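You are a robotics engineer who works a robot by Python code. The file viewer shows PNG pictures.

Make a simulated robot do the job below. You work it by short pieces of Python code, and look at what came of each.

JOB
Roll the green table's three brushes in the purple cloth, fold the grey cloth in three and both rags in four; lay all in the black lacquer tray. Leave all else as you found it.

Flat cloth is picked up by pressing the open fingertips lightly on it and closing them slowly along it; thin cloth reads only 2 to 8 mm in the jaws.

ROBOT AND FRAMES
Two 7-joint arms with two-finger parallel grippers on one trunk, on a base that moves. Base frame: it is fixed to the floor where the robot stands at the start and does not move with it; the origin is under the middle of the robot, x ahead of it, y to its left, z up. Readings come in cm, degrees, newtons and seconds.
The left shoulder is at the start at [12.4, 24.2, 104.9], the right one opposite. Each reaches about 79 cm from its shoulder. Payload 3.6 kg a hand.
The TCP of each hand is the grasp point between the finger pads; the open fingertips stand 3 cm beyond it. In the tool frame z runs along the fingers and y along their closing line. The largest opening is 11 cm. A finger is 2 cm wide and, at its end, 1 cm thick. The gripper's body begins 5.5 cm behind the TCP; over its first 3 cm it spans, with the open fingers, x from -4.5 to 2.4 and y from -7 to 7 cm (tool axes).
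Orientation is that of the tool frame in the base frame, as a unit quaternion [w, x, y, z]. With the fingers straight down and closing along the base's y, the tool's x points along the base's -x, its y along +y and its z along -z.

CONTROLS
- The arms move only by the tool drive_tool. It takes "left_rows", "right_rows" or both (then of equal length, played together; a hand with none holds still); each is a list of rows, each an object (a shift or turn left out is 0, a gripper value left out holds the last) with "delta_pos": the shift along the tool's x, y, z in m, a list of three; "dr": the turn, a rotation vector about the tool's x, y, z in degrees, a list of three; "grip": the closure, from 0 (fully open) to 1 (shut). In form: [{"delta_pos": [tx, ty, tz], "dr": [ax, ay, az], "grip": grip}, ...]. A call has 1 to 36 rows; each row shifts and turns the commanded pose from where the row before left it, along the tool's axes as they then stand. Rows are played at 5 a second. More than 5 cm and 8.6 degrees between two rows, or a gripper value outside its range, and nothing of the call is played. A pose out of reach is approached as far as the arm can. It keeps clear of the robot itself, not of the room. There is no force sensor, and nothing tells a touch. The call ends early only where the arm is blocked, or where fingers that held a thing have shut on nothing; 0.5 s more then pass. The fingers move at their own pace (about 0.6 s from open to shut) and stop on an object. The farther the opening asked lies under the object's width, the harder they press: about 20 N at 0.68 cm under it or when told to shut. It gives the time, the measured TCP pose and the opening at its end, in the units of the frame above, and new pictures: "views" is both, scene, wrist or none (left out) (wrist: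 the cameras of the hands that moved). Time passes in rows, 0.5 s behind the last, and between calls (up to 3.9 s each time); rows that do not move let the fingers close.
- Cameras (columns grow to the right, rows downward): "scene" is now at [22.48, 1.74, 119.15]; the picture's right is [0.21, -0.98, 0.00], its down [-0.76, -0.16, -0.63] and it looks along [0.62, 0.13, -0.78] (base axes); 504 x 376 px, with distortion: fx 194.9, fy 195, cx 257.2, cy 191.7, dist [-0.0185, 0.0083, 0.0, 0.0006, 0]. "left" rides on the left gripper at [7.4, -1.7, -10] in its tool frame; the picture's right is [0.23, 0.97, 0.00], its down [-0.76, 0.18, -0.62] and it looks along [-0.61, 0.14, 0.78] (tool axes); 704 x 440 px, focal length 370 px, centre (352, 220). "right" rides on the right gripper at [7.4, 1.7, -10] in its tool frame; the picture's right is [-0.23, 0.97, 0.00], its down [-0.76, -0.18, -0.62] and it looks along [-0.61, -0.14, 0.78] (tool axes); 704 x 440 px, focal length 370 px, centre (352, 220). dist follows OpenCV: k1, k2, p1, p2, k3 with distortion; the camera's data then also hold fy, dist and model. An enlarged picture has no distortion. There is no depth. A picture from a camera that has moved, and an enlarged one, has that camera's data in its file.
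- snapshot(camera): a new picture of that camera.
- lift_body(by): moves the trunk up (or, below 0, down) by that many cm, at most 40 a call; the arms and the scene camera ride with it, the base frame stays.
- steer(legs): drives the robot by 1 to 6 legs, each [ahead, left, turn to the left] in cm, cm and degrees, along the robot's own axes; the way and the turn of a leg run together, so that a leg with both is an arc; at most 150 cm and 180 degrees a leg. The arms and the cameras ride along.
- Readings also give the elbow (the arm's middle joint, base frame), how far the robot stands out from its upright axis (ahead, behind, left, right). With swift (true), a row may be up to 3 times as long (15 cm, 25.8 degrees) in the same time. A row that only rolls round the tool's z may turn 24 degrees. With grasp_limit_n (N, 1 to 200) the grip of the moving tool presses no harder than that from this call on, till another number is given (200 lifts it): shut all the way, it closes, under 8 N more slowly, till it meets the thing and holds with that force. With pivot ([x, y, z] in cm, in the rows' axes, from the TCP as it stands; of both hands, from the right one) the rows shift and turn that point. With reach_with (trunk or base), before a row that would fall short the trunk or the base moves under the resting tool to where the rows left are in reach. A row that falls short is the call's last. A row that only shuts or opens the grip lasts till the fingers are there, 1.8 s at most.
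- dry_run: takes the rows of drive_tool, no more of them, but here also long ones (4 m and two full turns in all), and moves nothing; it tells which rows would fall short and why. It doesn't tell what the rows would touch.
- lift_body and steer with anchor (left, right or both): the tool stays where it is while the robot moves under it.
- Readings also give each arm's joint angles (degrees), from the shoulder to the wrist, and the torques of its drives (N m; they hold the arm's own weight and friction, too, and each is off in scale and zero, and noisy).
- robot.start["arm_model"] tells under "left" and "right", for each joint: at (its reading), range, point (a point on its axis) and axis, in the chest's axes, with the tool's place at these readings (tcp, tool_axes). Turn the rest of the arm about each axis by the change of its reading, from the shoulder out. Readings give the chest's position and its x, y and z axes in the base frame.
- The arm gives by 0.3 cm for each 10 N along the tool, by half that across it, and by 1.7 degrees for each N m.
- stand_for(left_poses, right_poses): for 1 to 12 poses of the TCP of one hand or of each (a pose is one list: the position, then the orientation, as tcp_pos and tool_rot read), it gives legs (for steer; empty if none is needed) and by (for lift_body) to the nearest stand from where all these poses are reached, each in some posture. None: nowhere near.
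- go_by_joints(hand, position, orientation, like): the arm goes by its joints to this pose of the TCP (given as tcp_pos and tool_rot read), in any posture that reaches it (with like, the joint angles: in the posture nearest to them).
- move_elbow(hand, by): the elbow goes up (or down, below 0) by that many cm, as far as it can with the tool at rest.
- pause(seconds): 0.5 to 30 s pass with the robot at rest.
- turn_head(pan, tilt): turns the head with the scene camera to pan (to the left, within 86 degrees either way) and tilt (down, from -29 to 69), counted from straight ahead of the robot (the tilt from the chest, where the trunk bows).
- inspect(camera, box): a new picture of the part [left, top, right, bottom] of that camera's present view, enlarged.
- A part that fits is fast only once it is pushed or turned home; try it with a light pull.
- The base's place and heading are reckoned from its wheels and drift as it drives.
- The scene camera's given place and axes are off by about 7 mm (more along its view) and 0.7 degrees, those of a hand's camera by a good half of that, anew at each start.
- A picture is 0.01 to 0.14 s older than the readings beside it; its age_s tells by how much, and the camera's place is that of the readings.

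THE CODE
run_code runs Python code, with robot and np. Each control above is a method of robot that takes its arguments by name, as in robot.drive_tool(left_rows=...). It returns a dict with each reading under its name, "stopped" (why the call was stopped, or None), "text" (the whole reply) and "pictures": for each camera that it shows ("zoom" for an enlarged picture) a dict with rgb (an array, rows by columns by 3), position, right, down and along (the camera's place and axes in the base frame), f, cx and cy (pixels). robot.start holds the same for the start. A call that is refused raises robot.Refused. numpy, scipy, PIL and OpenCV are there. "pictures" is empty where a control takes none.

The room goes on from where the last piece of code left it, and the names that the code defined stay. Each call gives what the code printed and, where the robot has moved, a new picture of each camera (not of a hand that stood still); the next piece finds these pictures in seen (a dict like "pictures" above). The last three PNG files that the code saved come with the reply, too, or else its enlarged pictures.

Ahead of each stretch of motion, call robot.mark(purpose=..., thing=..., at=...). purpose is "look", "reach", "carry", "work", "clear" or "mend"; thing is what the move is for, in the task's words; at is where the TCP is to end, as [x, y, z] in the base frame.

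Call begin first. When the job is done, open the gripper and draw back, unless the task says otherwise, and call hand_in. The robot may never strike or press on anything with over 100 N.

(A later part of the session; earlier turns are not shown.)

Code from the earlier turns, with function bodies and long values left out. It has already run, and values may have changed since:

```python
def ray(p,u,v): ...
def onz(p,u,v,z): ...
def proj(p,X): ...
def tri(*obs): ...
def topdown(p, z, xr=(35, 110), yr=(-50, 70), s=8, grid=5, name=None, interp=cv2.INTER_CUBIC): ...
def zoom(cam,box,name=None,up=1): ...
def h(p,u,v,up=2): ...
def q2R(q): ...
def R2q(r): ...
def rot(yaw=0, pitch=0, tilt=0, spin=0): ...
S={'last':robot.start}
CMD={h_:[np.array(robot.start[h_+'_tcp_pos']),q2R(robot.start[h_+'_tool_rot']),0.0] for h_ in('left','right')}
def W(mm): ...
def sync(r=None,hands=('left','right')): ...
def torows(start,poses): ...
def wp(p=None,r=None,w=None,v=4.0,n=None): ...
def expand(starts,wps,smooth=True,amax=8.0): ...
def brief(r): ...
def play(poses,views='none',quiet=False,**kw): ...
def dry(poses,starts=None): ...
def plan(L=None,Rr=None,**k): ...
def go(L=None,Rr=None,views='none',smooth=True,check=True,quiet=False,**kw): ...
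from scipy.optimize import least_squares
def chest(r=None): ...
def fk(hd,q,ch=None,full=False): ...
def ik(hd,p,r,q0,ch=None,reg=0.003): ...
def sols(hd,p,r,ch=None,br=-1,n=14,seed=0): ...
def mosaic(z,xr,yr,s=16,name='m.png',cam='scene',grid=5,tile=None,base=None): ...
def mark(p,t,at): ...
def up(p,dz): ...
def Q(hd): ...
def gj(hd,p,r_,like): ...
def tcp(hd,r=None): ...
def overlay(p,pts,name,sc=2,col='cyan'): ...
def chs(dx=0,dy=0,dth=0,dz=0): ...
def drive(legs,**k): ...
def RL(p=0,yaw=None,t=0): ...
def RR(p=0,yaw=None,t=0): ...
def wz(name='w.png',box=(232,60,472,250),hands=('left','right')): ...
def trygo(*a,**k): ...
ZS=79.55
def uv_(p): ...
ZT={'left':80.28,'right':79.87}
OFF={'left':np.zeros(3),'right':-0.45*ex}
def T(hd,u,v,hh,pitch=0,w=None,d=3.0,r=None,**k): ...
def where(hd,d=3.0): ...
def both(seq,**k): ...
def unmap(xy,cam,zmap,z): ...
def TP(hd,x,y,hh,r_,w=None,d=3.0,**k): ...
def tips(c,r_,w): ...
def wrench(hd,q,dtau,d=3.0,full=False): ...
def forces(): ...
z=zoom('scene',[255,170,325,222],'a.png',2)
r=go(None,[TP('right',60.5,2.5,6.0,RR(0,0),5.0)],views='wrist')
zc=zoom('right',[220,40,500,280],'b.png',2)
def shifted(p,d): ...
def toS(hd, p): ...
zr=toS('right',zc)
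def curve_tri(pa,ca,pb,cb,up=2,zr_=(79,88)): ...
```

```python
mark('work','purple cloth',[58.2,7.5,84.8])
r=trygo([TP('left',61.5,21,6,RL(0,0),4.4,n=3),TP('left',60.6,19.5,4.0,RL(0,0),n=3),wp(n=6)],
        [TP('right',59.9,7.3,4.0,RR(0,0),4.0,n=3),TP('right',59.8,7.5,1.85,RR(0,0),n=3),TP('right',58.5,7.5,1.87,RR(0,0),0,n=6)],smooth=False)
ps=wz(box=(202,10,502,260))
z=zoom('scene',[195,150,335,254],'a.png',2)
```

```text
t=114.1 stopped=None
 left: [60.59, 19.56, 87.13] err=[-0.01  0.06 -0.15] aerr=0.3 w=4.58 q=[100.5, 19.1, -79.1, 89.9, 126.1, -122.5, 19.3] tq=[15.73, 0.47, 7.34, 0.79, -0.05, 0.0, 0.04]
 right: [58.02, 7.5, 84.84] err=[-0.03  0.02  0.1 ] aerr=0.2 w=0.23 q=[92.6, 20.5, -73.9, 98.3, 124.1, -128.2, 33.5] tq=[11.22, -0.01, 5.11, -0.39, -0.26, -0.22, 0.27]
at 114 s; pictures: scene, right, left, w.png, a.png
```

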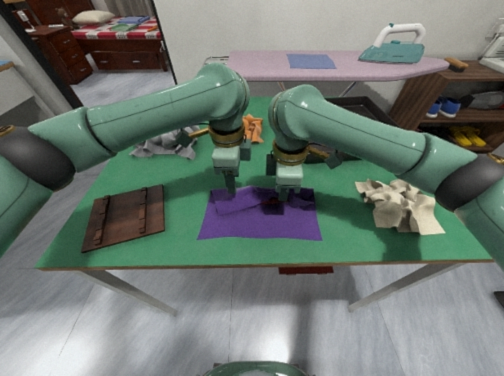

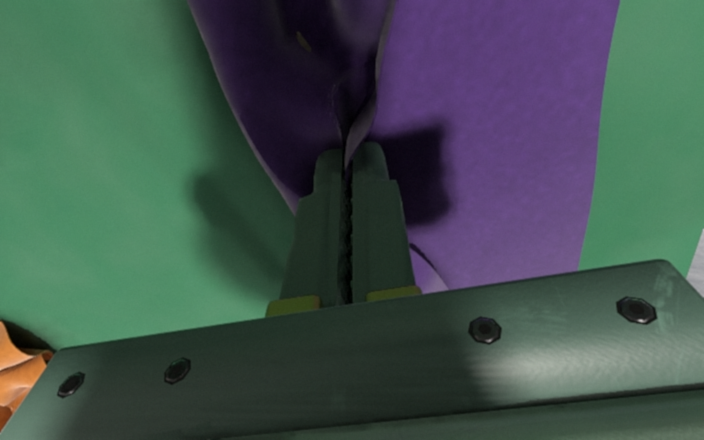

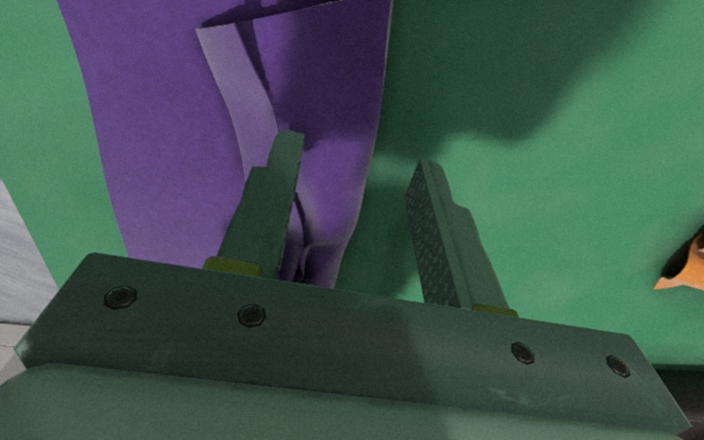

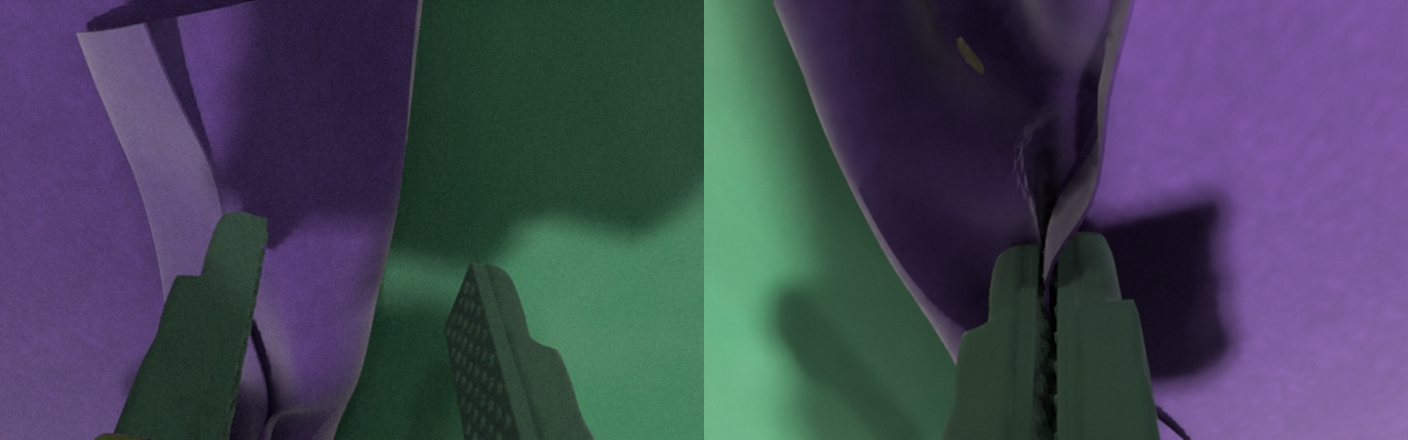

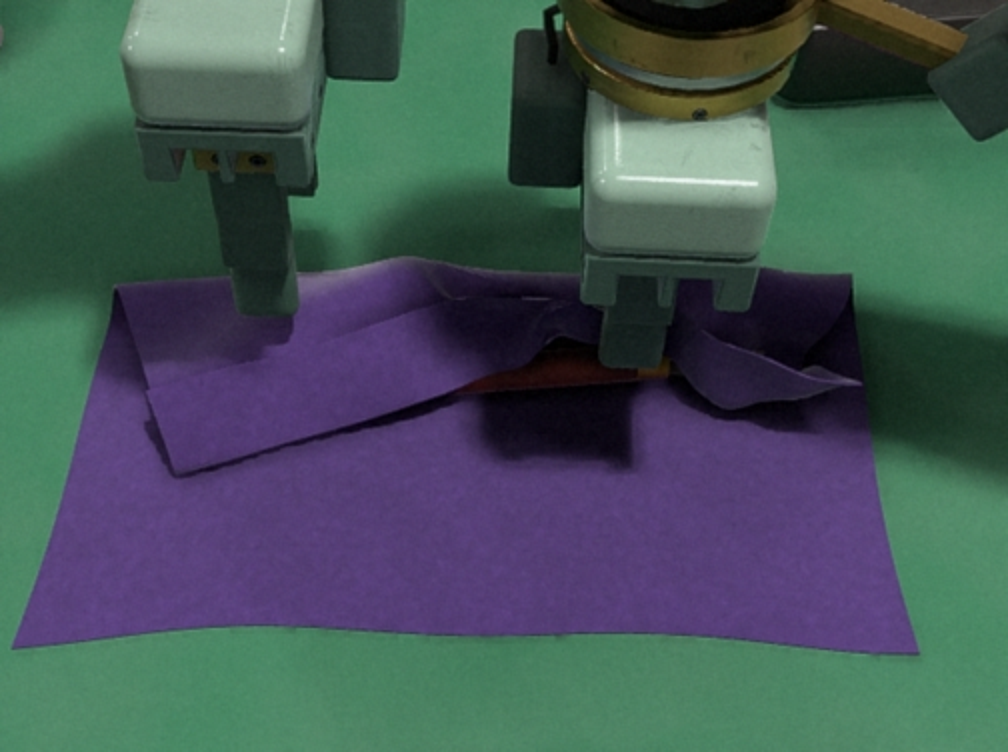

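```python
zc=zoom('left',[170,0,410,300],'b.png',2)
z=zoom('scene',[203,175,283,235],'a.png',2)
print(zc['rgb'].shape)
```

```text
(440, 704, 3)
at 114 s; pictures: b.png, a.png
```

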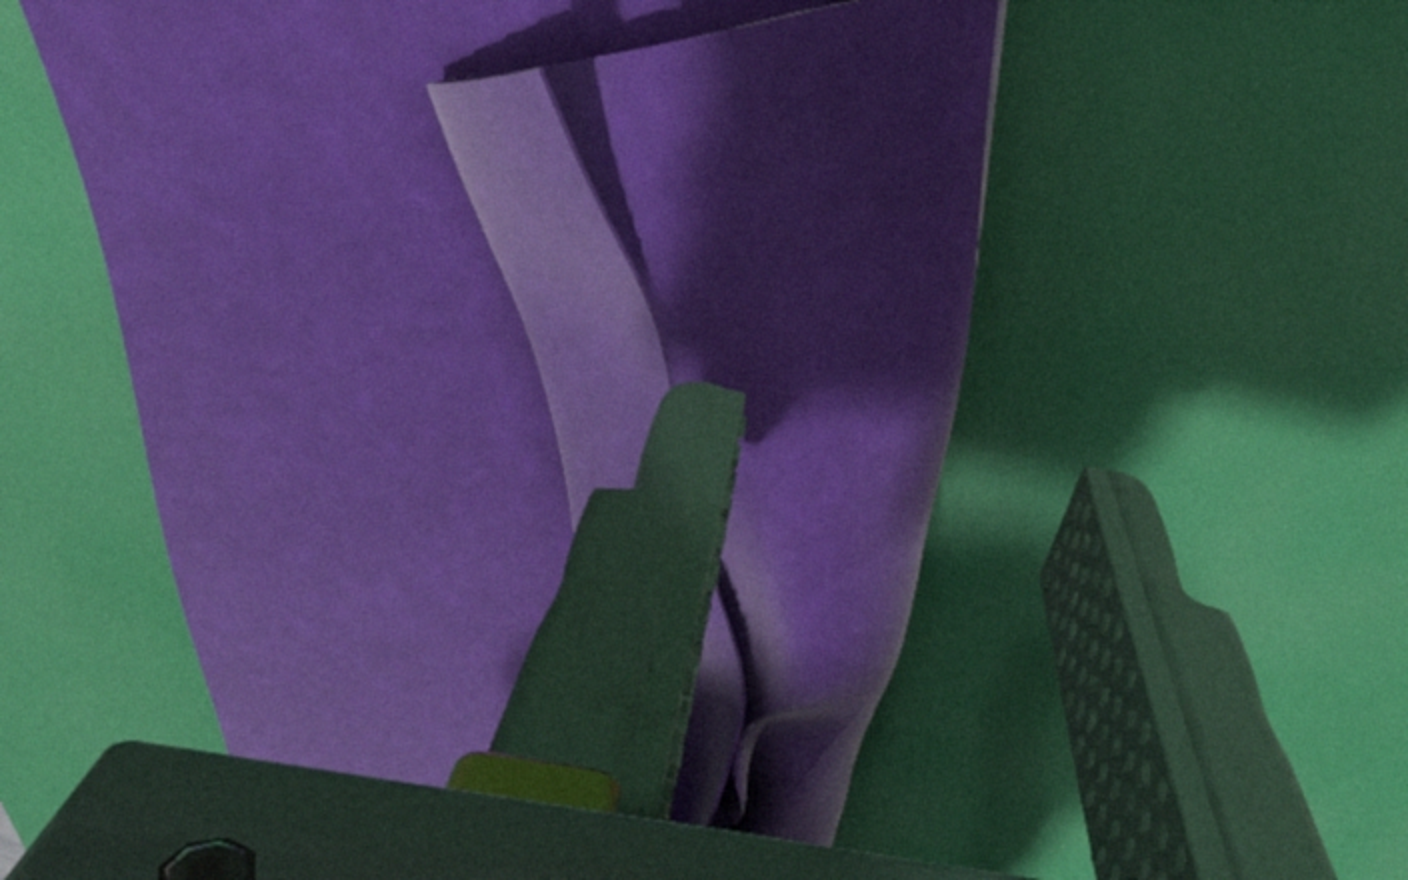

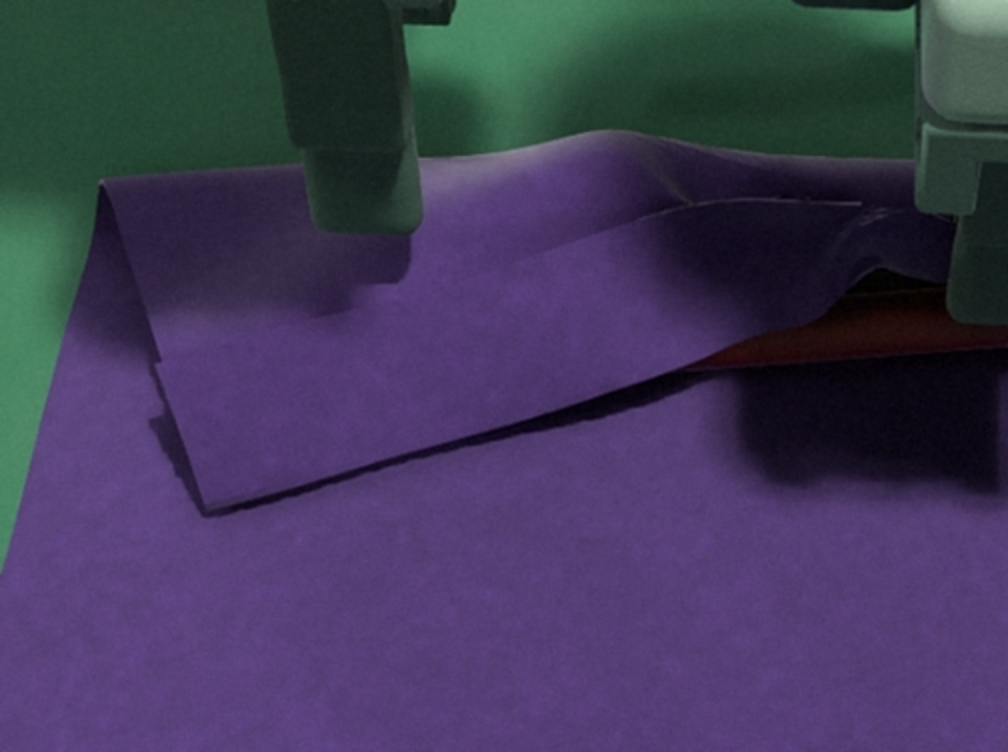

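```python
zl_=toS('left',zc)
print('fold corner',tri(h(zl_,428,86),h(z,207,508)))
print('hem corner',tri(h(zl_,541,68),h(z,156,363)))
curve_tri(zl_,[(570,135),(610,215),(650,305),(667,380),(722,600),(743,700)],z,[(156,363),(320,318),(440,280),(530,255),(650,213),(740,200),(860,203)])
print('fold');curve_tri(zl_,[(470,190),(520,310),(553,420),(572,520)],z,[(207,508),(400,458),(600,398),(690,366),(760,335)])
print('rear');curve_tri(zl_,[(1003,20),(985,200),(965,360),(930,530),(895,665),(850,780)],z,[(103,180),(300,163),(450,155),(610,130),(760,154),(900,160)])
```

```text
fold corner (array([53.3 , 22.17, 80.11]), [0.1, 0.1])
hem corner (array([55.27, 23.22, 82.  ]), [0.09, 0.09])
(570, 135) [55.68 22.41  2.34] 0.5
(610, 215) [56.23 21.46  2.16] 0.9
(650, 305) [56.86 20.27  2.03] 0.5
(667, 380) [57.24 19.24  2.16] 0.9
(722, 600) [58.62 15.62  2.48] 1.2
(743, 700) [59.29 13.71  2.75] 0.6
fold
(470, 190) [53.88 20.74  0.44] 0.9
(520, 310) [54.64 19.    0.35] 0.9
(553, 420) [55.27 17.23  0.49] 1.2
(572, 520) [55.76 15.53  0.85] 0.7
rear
(1003, 20) [60.85 24.8   1.21] 1.0
(985, 200) [61.28 22.57  1.17] 0.8
(965, 360) [61.68 20.14  1.12] 0.8
(930, 530) [61.87 17.2   1.53] 0.8
(895, 665) [61.92 14.47  1.94] 0.5
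(850, 780) [61.81 11.03  1.62] 0.9
at 114 s; pictures: none, as the robot has not moved
```

```python
rl=RL(0,15)
mark('work','purple cloth',[48.5,20.5,84.5])
r=trygo([TP('left',55.0,22.0,3.6,rl,4.0,n=3),TP('left',54.9,22.0,1.62,rl,n=3),TP('left',52.3,21.3,1.6,rl,n=3),TP('left',49.6,20.6,0.9,rl,n=3),TP('left',49.0,20.6,4.5,rl,n=2)],
        [TP('right',58.5,7.5,2.5,RR(0,0),n=3),TP('right',58.0,7.5,2.6,RR(0,0),2.0,n=3),TP('right',55.3,7.5,2.3,RR(0,0),n=3),TP('right',53.3,7.5,1.1,RR(0,0),n=3),TP('right',53.0,7.0,4.5,RR(0,0),n=2)],smooth=False)
ps=wz(box=(152,0,552,250))
z=zoom('scene',[195,150,335,254],'a.png',2)
```

```text
t=117.5 stopped=None
 left: [49.0, 20.63, 87.62] err=[ 0.    0.03 -0.16] aerr=0.3 w=3.96 q=[105.9, 28.5, -85.6, 119.2, 129.0, -114.8, 50.7] tq=[12.71, 0.28, 6.81, -0.19, -0.01, -0.08, 0.03]
 right: [52.46, 6.98, 87.18] err=[-0.09  0.   -0.19] aerr=0.3 w=1.99 q=[97.4, 23.9, -77.1, 111.6, 130.3, -126.8, 44.3] tq=[12.35, 0.11, 6.87, -0.65, 0.0, -0.12, 0.18]
at 117 s; pictures: scene, right, left, w.png, a.png
```

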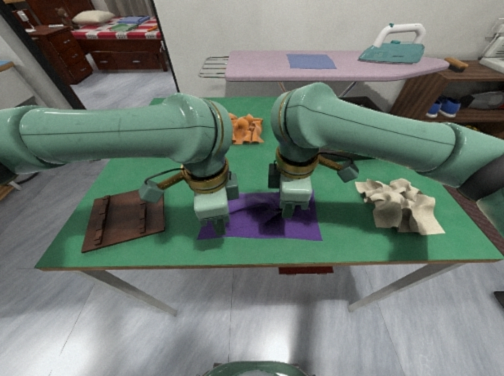

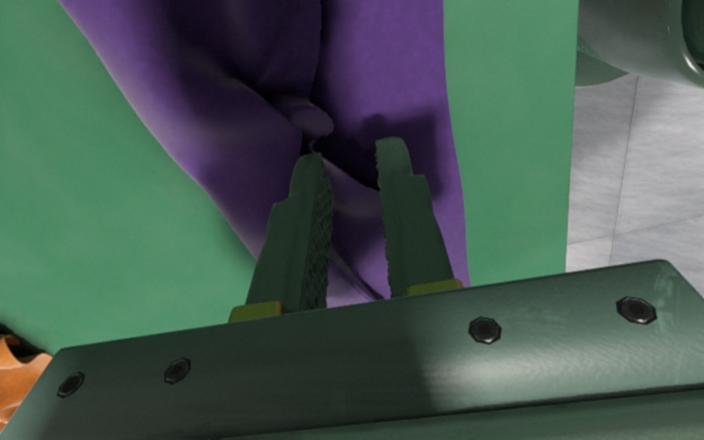

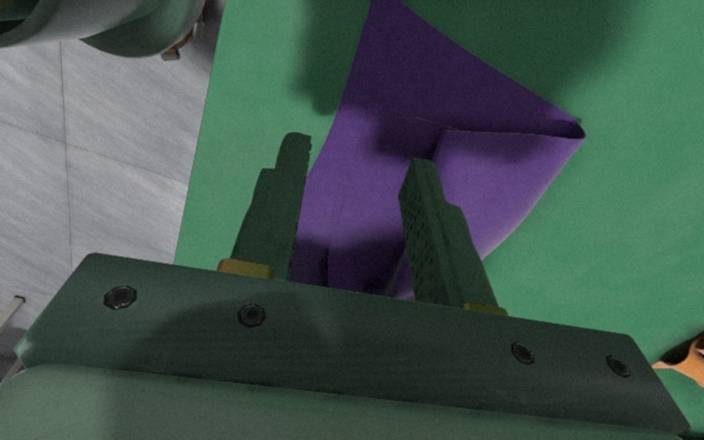

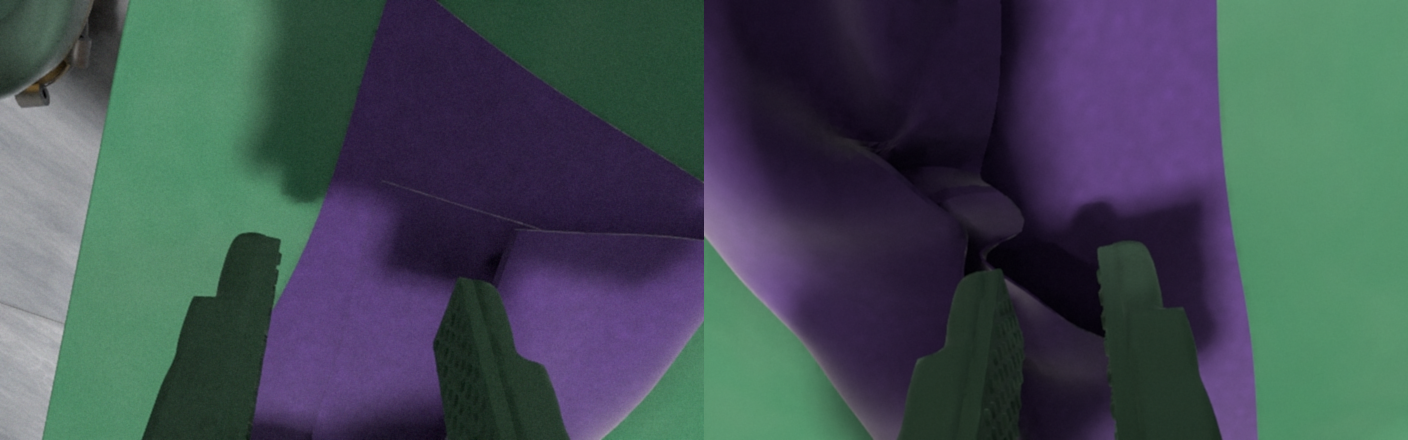

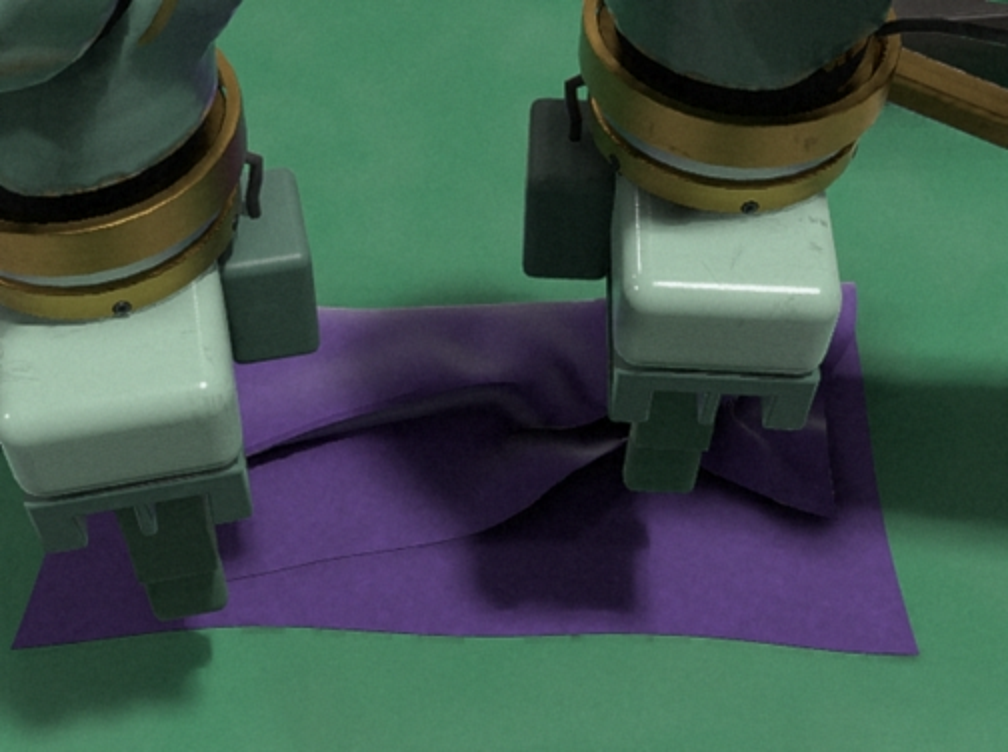

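```python
mark('reach','purple cloth',[59,20,89])
r=go([TP('left',59.5,21,6.5,RL(0,3),1.2)],[TP('right',60,5.5,6.5,RR(0,3),1.2)],views='wrist')
z=zoom('scene',[195,170,325,255],'a.png',2)
mosaic(79.55,(42,68),(-6,30),s=30,name='m.png',tile=100);
```

```text
t=118.5 stopped=None
 left: [59.5, 21.03, 89.63] err=[ 0.    0.03 -0.15] aerr=0.1 w=1.17 q=[103.6, 22.4, -78.9, 94.0, 131.1, -124.3, 24.3] tq=[15.49, 1.09, 7.55, 0.44, -0.07, 0.07, 0.09]
 right: [59.53, 5.45, 89.22] err=[-0.02 -0.03 -0.15] aerr=0.3 w=1.2 q=[98.5, 23.0, -73.0, 96.8, 131.9, -131.7, 30.3] tq=[13.43, 0.25, 7.3, -0.1, -0.13, 0.03, 0.29]
at 118 s; pictures: scene, right, left, a.png, m.png
```

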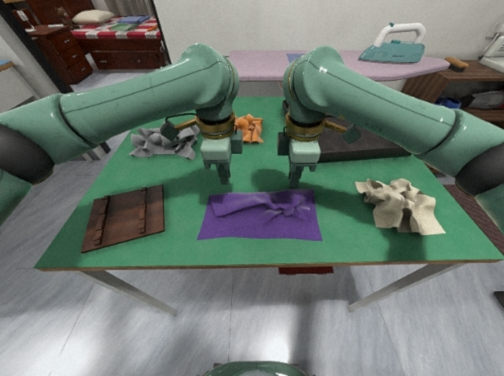

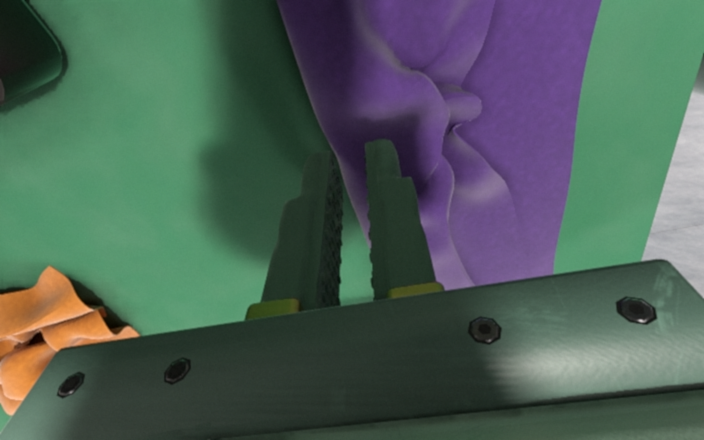

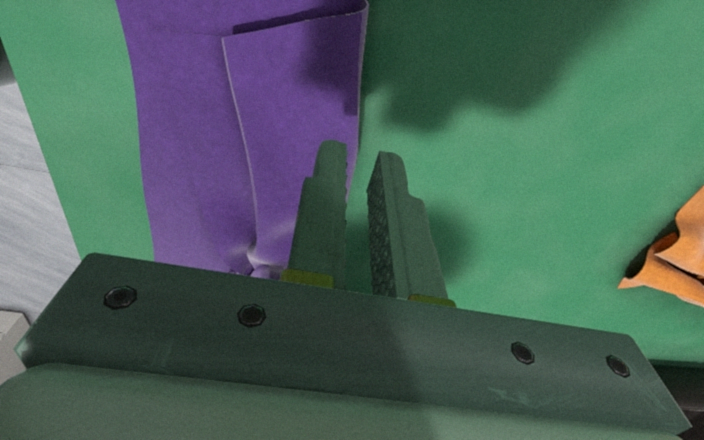

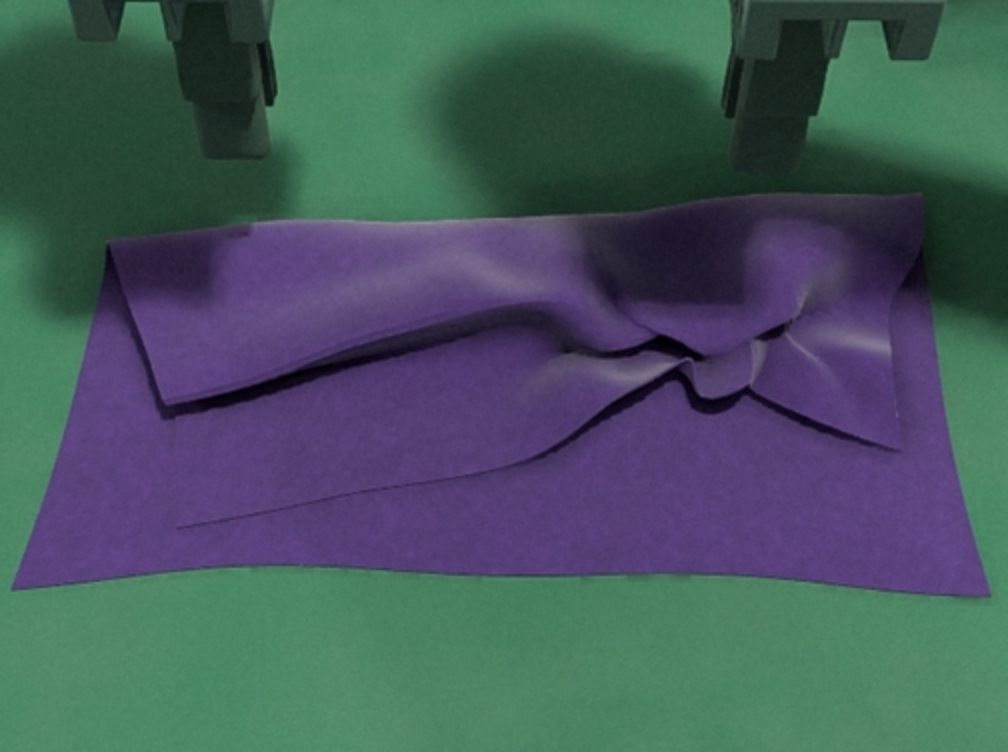

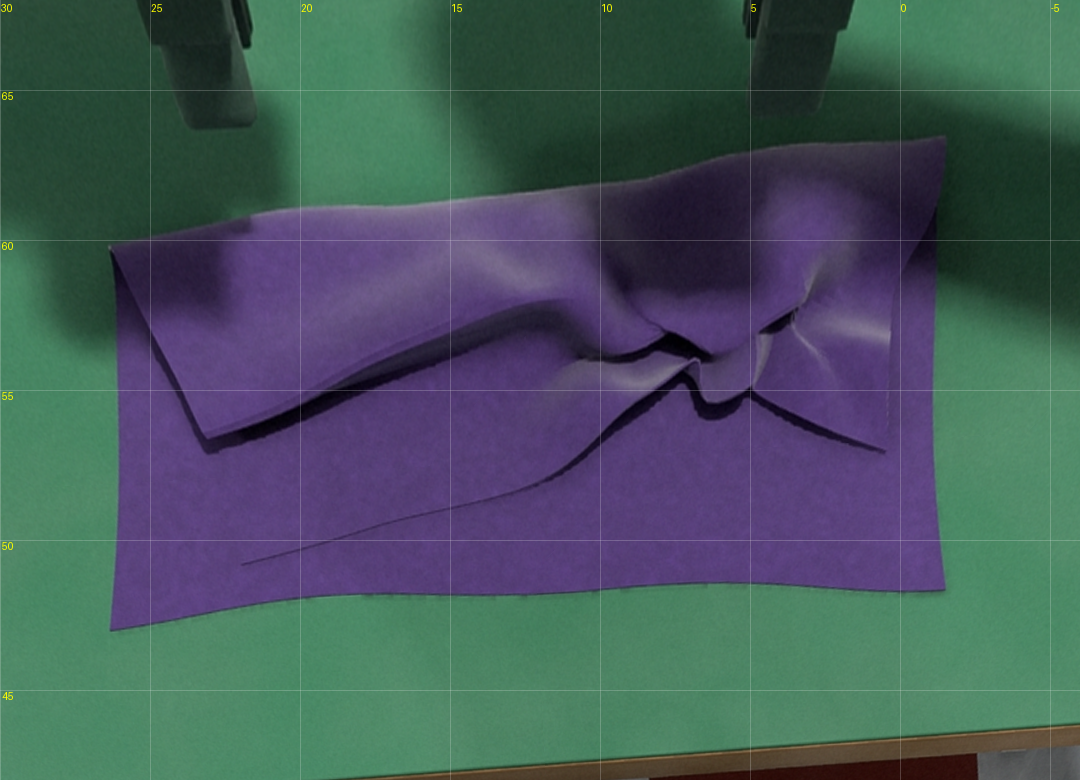

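```python
FREE={'left':[([95.7,21.4,-75.2,72.8,117.3,-119.5,3.2],[17.66,1.15,6.85,1.34,-0.05,0.01,0.04]),([94.4,72.2,-68.5,94.7,130.0,-123.8,-5.1],[11.15,2.69,7.16,0.15,0.06,-0.02,0.08]),([96.0,17.4,-73.6,62.8,115.2,-119.1,-3.1],[17.9,0.65,6.28,1.8,0.08,-0.05,0.04]),([95.8,64.8,-68.1,81.0,127.8,-125.8,-10.9],[13.01,2.51,6.84,0.57,-0.12,-0.08,0.03]),([105.3,33.4,-76.2,84.8,133.7,-129.0,10.5],[16.57,0.75,7.36,0.37,0.04,-0.02,0.04]),([98.3,7.6,-75.2,56.7,115.6,-119.0,-2.6],[18.21,0.11,5.97,1.67,-0.02,-0.04,0.04]),([97.6,11.5,-76.2,66.4,117.4,-119.2,3.1],[17.66,0.57,6.53,1.1,-0.1,-0.13,0.04]),([96.4,22.3,-79.6,99.9,99.4,-113.2,21.5],[15.18,0.01,7.72,1.02,-0.28,-0.17,0.0]),([91.0,25.8,-91.2,125.9,67.7,-122.2,47.4],[12.73,0.01,6.81,1.64,-0.64,-0.48,0.0]),([93.9,25.4,-89.6,130.2,76.4,-129.2,53.5],[12.83,-0.04,6.25,1.1,-0.63,-0.58,0.07]),([101.3,1.0,-72.4,56.6,109.1,-118.9,2.4],[17.7,0.0,5.8,1.52,-0.13,-0.02,0.03]),([98.4,-7.4,-79.1,61.9,100.5,-100.5,60.7],[15.84,-0.34,6.04,1.67,-0.2,0.05,0.08]),([96.4,-2.9,-86.5,92.5,87.4,-104.6,47.7],[13.98,-1.1,7.54,1.22,-0.41,-0.1,0.05]),([105.4,25.1,-78.3,86.7,132.3,-125.7,15.6],[16.5,0.5,7.1,0.48,-0.04,-0.04,0.08]),([100.5,19.1,-79.1,89.9,126.1,-122.5,19.3],[15.73,0.47,7.34,0.79,-0.05,0.0,0.04]),([105.9,28.5,-85.6,119.2,129.0,-114.8,50.7],[12.71,0.28,6.81,-0.19,-0.01,-0.08,0.03]),([103.6,22.4,-78.9,94.0,131.1,-124.3,24.3],[15.49,1.09,7.55,0.44,-0.07,0.07,0.09]),([98.3,72.3,-66.6,115.8,128.3,-120.0,3.2],[9.61,2.52,7.36,-0.05,-0.25,0.09,0.1]),([-14.9,110.6,27.2,105.2,134.5,-95.4,-16.6],[9.69,9.9,6.77,-1.42,-0.12,0.1,0.08])],
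'right':[([85.0,81.9,-41.8,136.4,140.1,-126.6,23.1],[5.3,3.4,5.6,-2.6,-0.23,-0.1,0.22]),([88.9,8.8,-56.3,61.8,109.4,-135.6,4.2],[15.49,-0.38,4.66,2.41,0.04,-0.13,0.25]),([87.0,9.7,-56.7,64.3,108.5,-134.7,4.4],[15.3,-1.17,5.27,2.27,-0.04,-0.12,0.25]),([87.8,10.1,-59.2,68.5,112.0,-135.4,9.8],[15.19,-1.2,5.66,1.9,-0.05,-0.05,0.17]),([81.5,20.2,-62.0,102.5,98.1,-132.4,24.6],[13.41,-1.6,6.63,1.61,-0.07,-0.05,0.3]),([71.3,25.8,-72.7,127.8,62.3,-131.9,35.8],[9.7,-1.3,5.66,2.3,-0.5,-0.15,0.2]),([91.6,32.0,-58.1,80.7,129.3,-143.3,-1.4],[14.32,1.04,6.24,1.26,-0.12,-0.09,0.19]),([84.8,36.9,-54.1,77.0,117.9,-135.2,-18.2],[14.0,1.79,6.37,1.5,-0.16,-0.02,0.26]),([92.6,39.9,-58.7,79.7,128.9,-140.3,-4.5],[13.8,1.25,6.5,0.85,-0.09,0.0,0.2]),([96.6,27.4,-71.3,98.8,131.5,-132.9,31.2],[12.76,0.21,7.14,0.06,0.03,0.05,0.15]),([97.4,23.9,-77.1,111.6,130.3,-126.8,44.3],[12.35,0.11,6.87,-0.65,0.0,-0.12,0.18]),([98.5,23.0,-73.0,96.8,131.9,-131.7,30.3],[13.43,0.25,7.3,-0.1,-0.13,0.03,0.29]),([118.9,18.3,-74.1,126.3,-110.7,121.7,-111.2],[9.44,0.56,6.08,-3.3,-0.04,-0.05,0.24])]}
def gfeat(hd,q,ch=None):
    P,M,pts=fk(hd,np.array(q,float),ch,True);gv=np.array([0,0,1.]);F=np.zeros((7,6))
    el,wr=pts[3][0],pts[5][0];sh=pts[1][0]
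    for i,(p,a) in enumerate(pts):
        tq=lambda X: np.dot(a,np.cross((X-p)/100,gv))
        if i<3: F[i,0]=tq(el)
        if i<4: F[i,1]=tq(wr)
        for j in range(3): F[i,2+j]=np.dot(a,np.cross(M.apply(np.eye(3)[j])*0.1,gv))
        if i==0: F[i,5]=tq(sh)
    return F
GM={}
def gfit():
  for hd in FREE:
    Fs=np.array([gfeat(hd,q) for q,t in FREE[hd]]);Ts=np.array([t for q,t in FREE[hd]])
    f=lambda x: np.r_[((Fs@x[:6])*(1+x[6:13])+x[13:]-Ts).ravel(),x[6:13]*5,x[13:]*0.5,x[5]*0.1]
    s=least_squares(f,np.r_[20,20,0,0,5,0,np.zeros(14)]);GM[hd]=s.x;print(hd,s.x[:6],np.std(s.fun[:Ts.size].reshape(-1,7),0))
gfit()
def force(hd,r=None):
    r=r or S['last'];x=GM[hd];q=r[hd+'_joint angles']
    return wrench(hd,q,np.array(r[hd+'_joint torques'])-((gfeat(hd,q)@x[:6])*(1+x[6:13])+x[13:]))
def brief(r):
    s=f"t={r.get('clock')} stopped={r.get('stopped')}"
    for hd in('left','right'):
        if hd+'_tcp_pos' in r:
            s+=f"\n {hd}: {r[hd+'_tcp_pos']} err={np.array(r[hd+'_tcp_pos'])-CMD[hd][0]} tip_h={where(hd)[2]:.2f} w={r[hd+'_grip_width']} F={force(hd,r).round(1)} q={np.round(r[hd+'_joint angles']).astype(int)}"
    print(s)
mark('work','purple cloth',[50.8,20.6,83.5])
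r=go([TP('left',51.2,20.6,2.5,RL(0,3),0.0),TP('left',50.8,20.6,0.1,RL(0,3),v=1.0)],[TP('right',55,1.9,2.5,RR(0,3),0.0),TP('right',54.6,1.9,0.2,RR(0,3),v=1.0)])
```

```text
left [22.32 20.96  0.65  0.41 10.64 -0.  ] [0.26 0.32 0.2  0.16 0.07 0.06 0.03]
right [21.   21.63  0.03  0.51  8.55 -0.  ] [0.3  0.37 0.18 0.16 0.09 0.08 0.04]
t=119.9 stopped=None
 left: [50.86, 20.61, 83.38] err=[ 0.06  0.01 -0.  ] tip_h=0.10 w=0.0 F=[0.8 1.1 6.1] q=[  96   28  -83  115  122 -118   36]
 right: [54.18, 1.81, 83.11] err=[ 0.03 -0.07  0.04] tip_h=0.24 w=0.0 F=[1.9 1.  5.9] q=[  87   32  -72  114  123 -128   33]
at 120 s; pictures: scene, right, left
```

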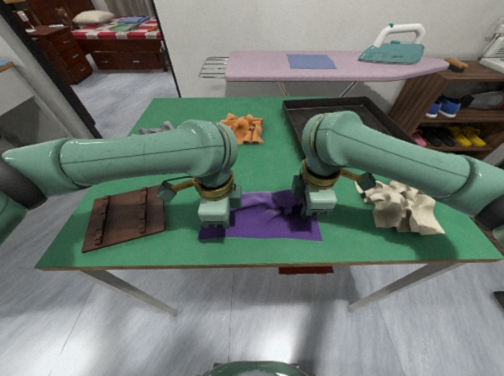

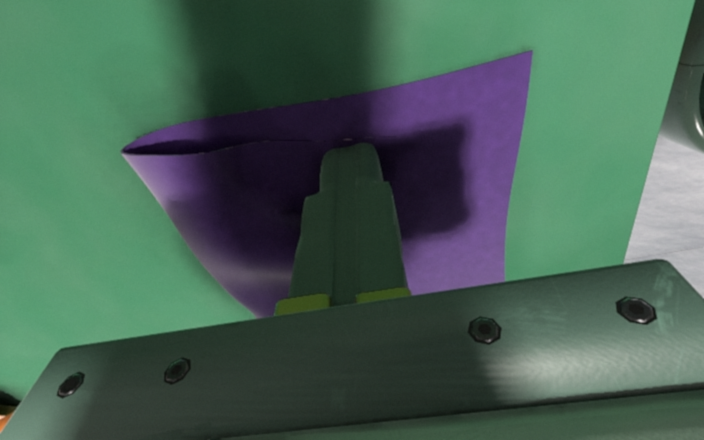

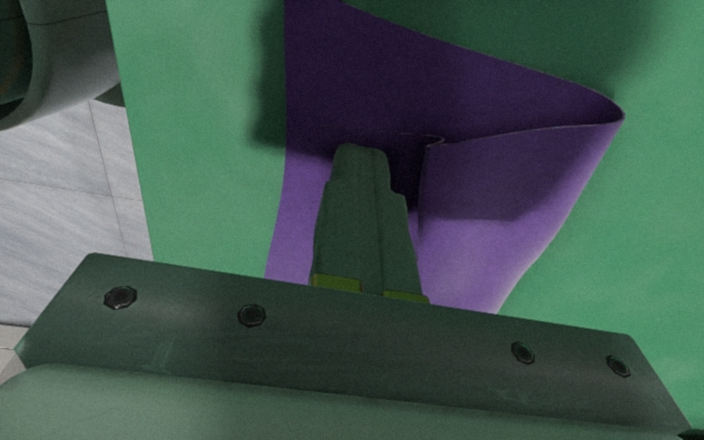

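```python
mark('work','purple cloth',[49.6,24.1,83.5])
r=go([TP('left',49.6,24.1,0.2,RL(0,3),n=7)],[TP('right',54.5,0.6,0.3,RR(0,3),n=7)],views='wrist')
z=zoom('scene',[195,170,325,255],'a.png',2)
```

```text
t=122.0 stopped=None
 left: [49.62, 24.03, 83.4] err=[ 0.02 -0.07 -0.08] tip_h=0.12 w=0.0 F=[ 1.7 -2.9  2. ] q=[  96   34  -83  121  122 -117   34]
 right: [54.04, 0.66, 83.13] err=[-0.01  0.08 -0.04] tip_h=0.26 w=0.0 F=[-0.2  2.   3.2] q=[  87   34  -72  115  123 -128   32]
at 122 s; pictures: scene, right, left, a.png
```

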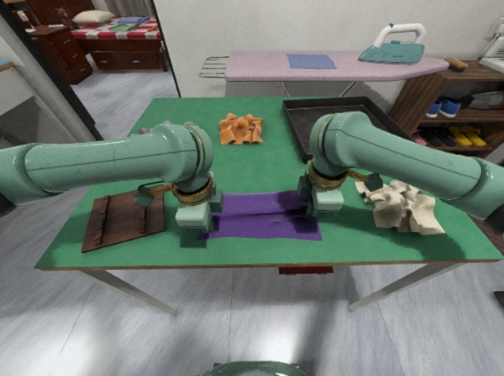

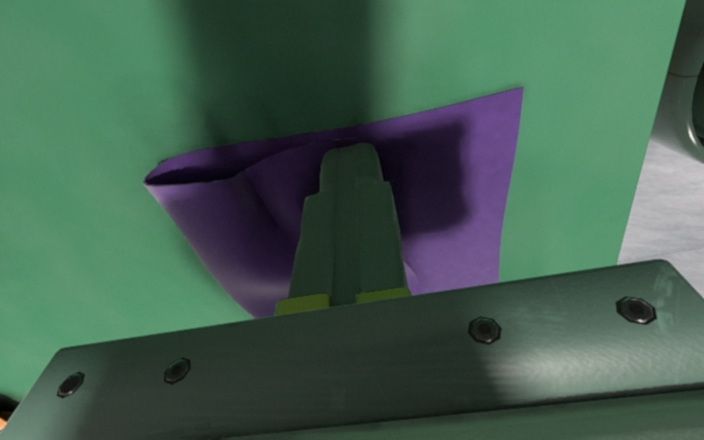

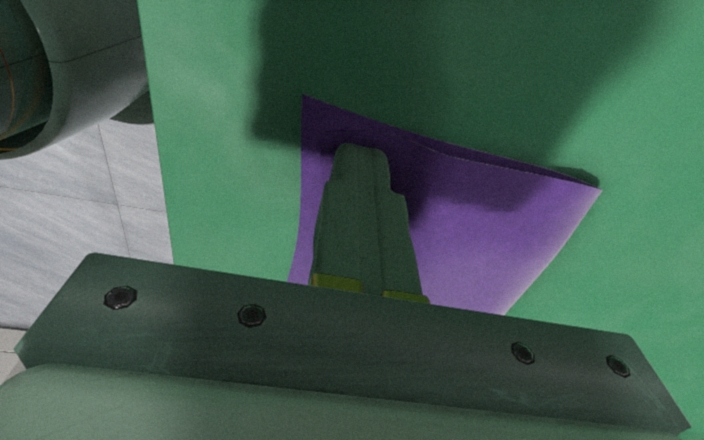

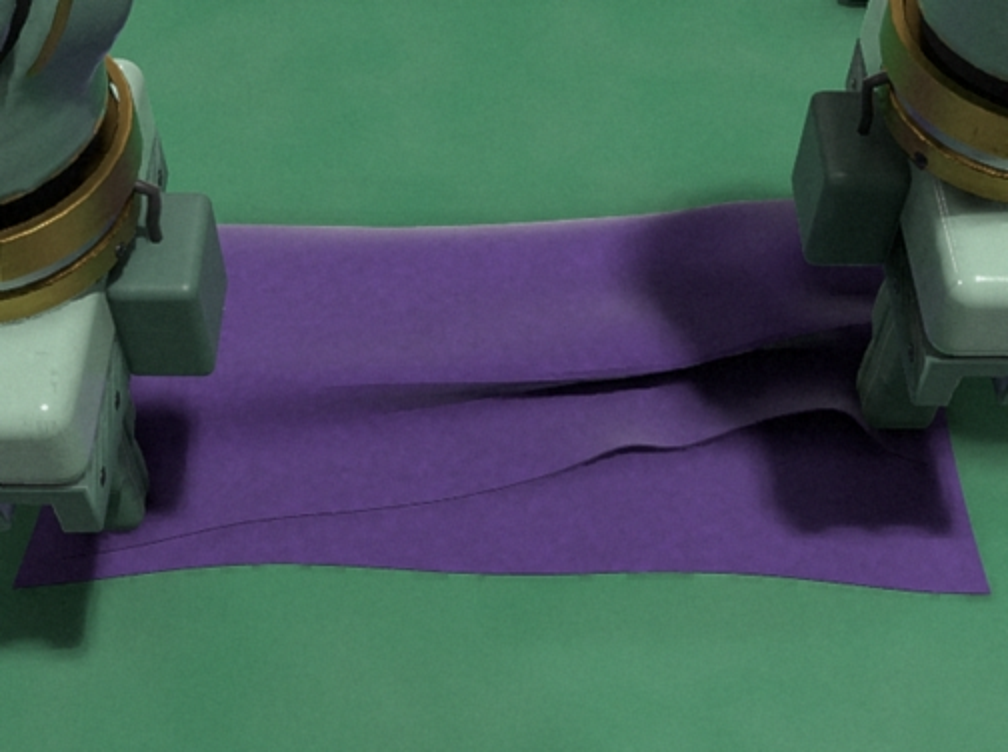

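```python
r0=RL(0,3);r1=RR(0,3)
mark('work','purple cloth',[54.5,19.8,84.9])
r=go([TP('left',50.5,23.3,2.6,r0,n=2),TP('left',54.5,19.8,3.0,r0,2.5,n=3),TP('left',54.6,19.8,1.55,r0,n=3)],
     [TP('right',54.6,1.0,3.0,r1,n=2),TP('right',55.8,6.8,3.2,r1,2.5,n=3),TP('right',55.9,6.8,1.7,r1,n=3)])
ps=wz(box=(152,0,552,250))
```

```text
t=124.7 stopped=None
 left: [54.53, 19.83, 84.72] err=[-0.07  0.03 -0.11] tip_h=1.44 w=2.44 F=[ 0.  -0.5  0.8] q=[  98   24  -82  106  123 -118   30]
 right: [55.47, 6.79, 84.41] err=[ 0.02  0.01 -0.16] tip_h=1.54 w=2.5 F=[-0.5 -0.4  1.7] q=[  91   23  -74  105  124 -129   36]
at 125 s; pictures: scene, right, left, w.png
```

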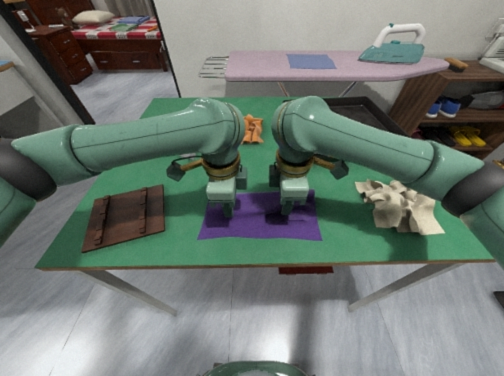

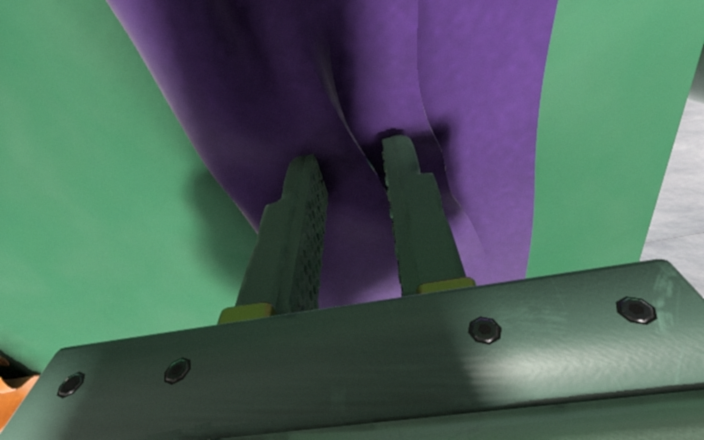

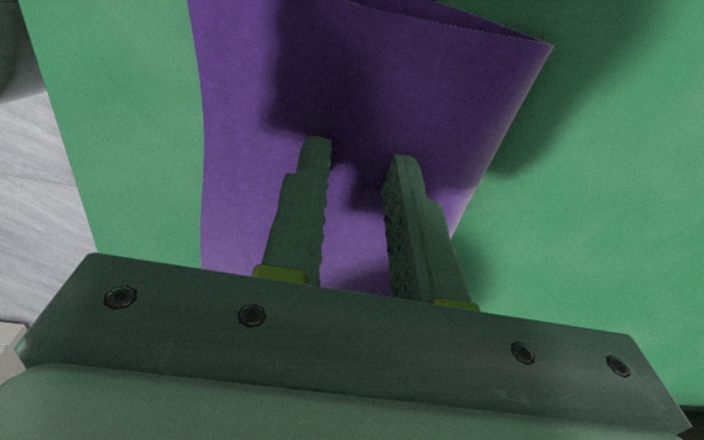

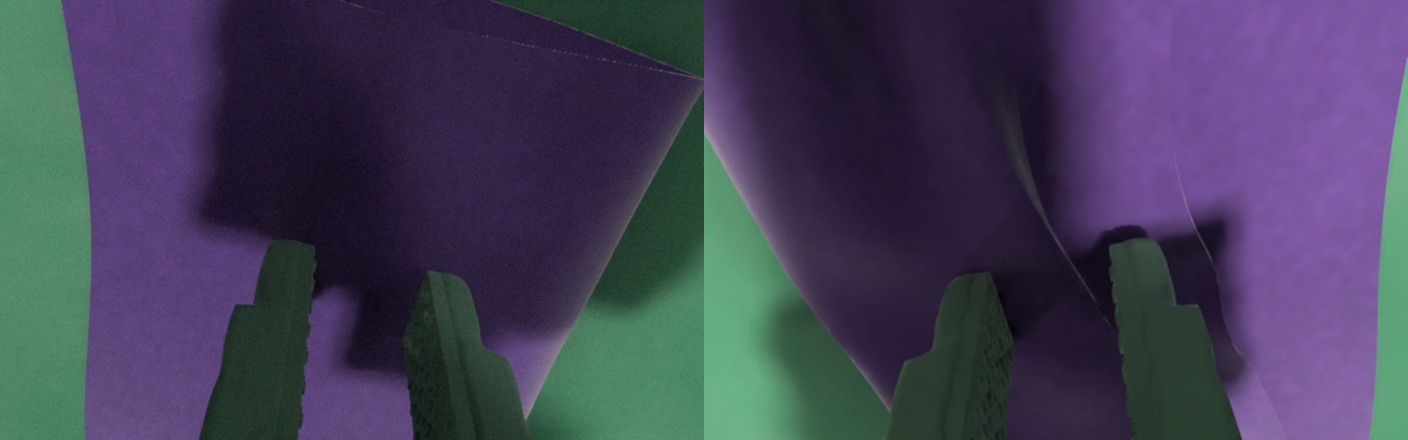

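```python
mark('work','purple cloth',[61,19.8,84.6])
r=go([TP('left',54.9,19.8,1.32,r0,n=1),TP('left',61.0,20.1,1.4,r0,n=9)],[TP('right',56.1,6.8,1.5,r1,n=1),TP('right',61.8,7.0,1.5,r1,n=9)],smooth=False)
ps=wz(box=(152,0,552,250))
z=zoom('scene',[195,160,325,245],'a.png',2)
```

```text
t=127.1 stopped=None
 left: [60.86, 20.21, 84.74] err=[-0.14  0.11  0.06] tip_h=1.46 w=2.47 F=[-2.6  0.9  4.9] q=[  97   20  -79   90  122 -121   19]
 right: [61.28, 7.03, 84.41] err=[-0.07  0.05  0.04] tip_h=1.54 w=2.54 F=[-2.5 -0.7  7.2] q=[  91   19  -71   90  122 -130   25]
at 127 s; pictures: scene, right, left, w.png, a.png
```

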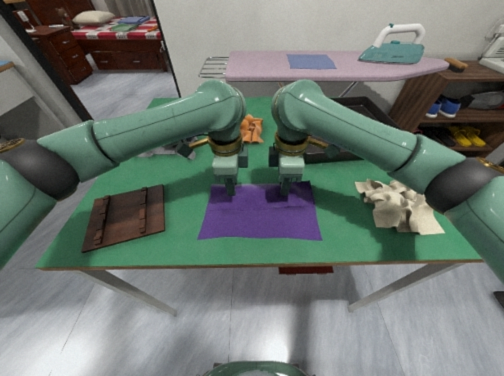

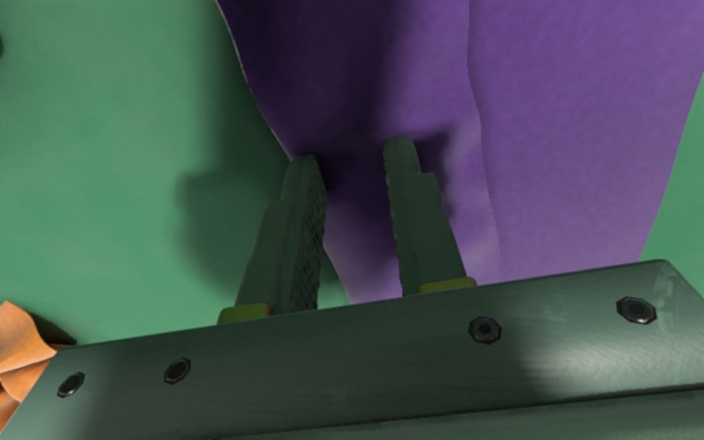

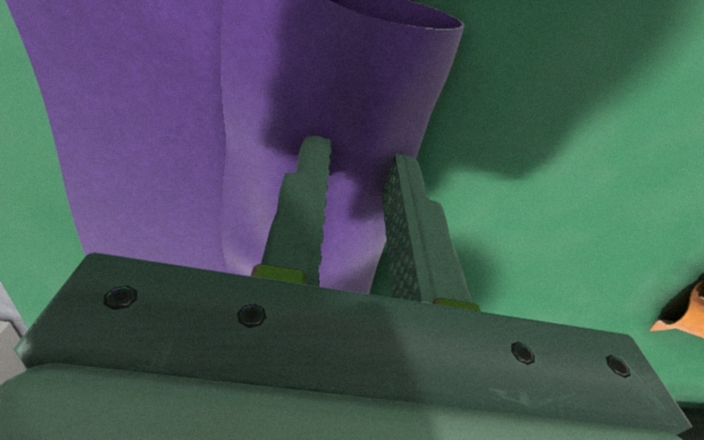

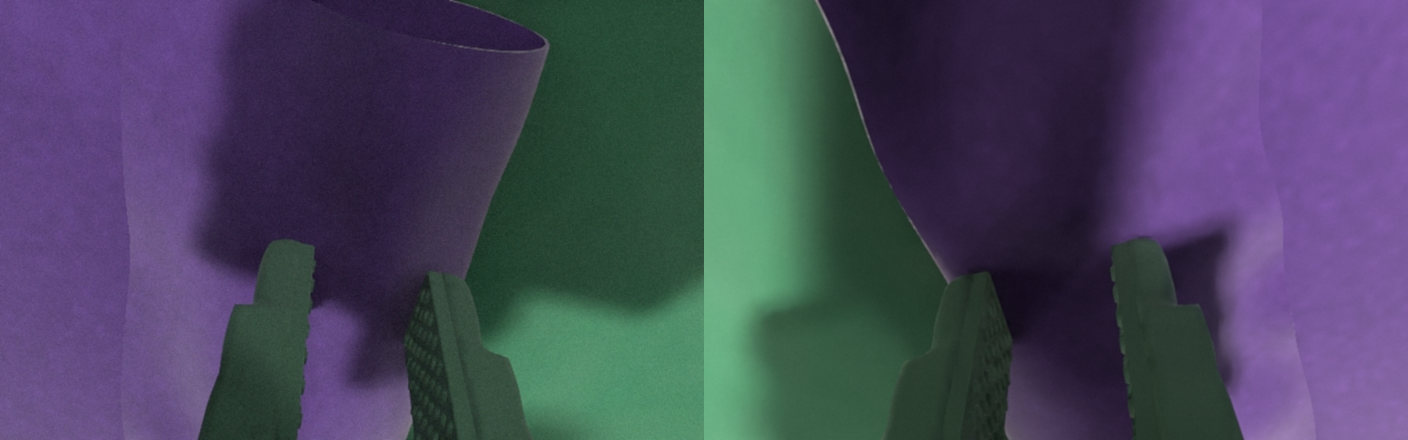

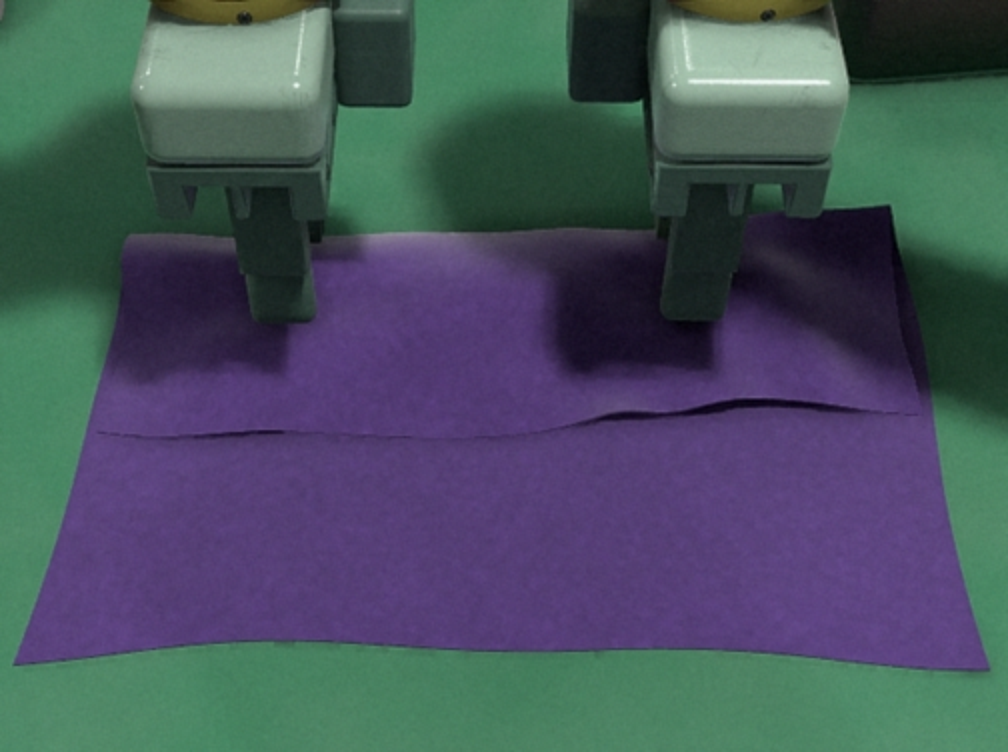

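```python
print([onz(*h(z,*a),ZS+0.15).round(1) for a in((100,432),(280,433),(480,438),(700,412),(918,415))])
print([onz(*h(z,*a),ZS+1.1).round(1) for a in((125,235),(350,235),(480,232),(640,228),(890,206))])
mark('work','purple cloth',[65.4,20.3,84.7])
r=go([TP('left',65.4,20.3,1.47,r0,n=7)],[TP('right',65.5,7.15,1.58,r1,n=7)],smooth=False)
ps=wz(box=(152,0,552,250))
z=zoom('scene',[195,160,325,245],'a.png',2)
```

```text
[array([55. , 25.5, 79.7]), array([55.3, 19.8, 79.7]), array([55.5, 13.4, 79.7]), array([56.9,  6.4, 79.7]), array([57.1, -0.6, 79.7])]
[array([62.6, 26.1, 80.6]), array([63. , 18.4, 80.6]), array([63.4, 13.9, 80.6]), array([63.9,  8.3, 80.6]), array([65.5, -0.5, 80.6])]
t=129.0 stopped=None
 left: [65.35, 20.42, 84.71] err=[-0.05  0.12 -0.04] tip_h=1.43 w=2.47 F=[-1.2 -0.3  3.2] q=[  97   15  -77   76  120 -121   10]
 right: [65.05, 7.15, 84.33] err=[-0.    0.02 -0.12] tip_h=1.46 w=2.54 F=[-1.7 -0.7  3.7] q=[  90   14  -67   79  118 -132   17]
at 129 s; pictures: scene, right, left, w.png, a.png
```

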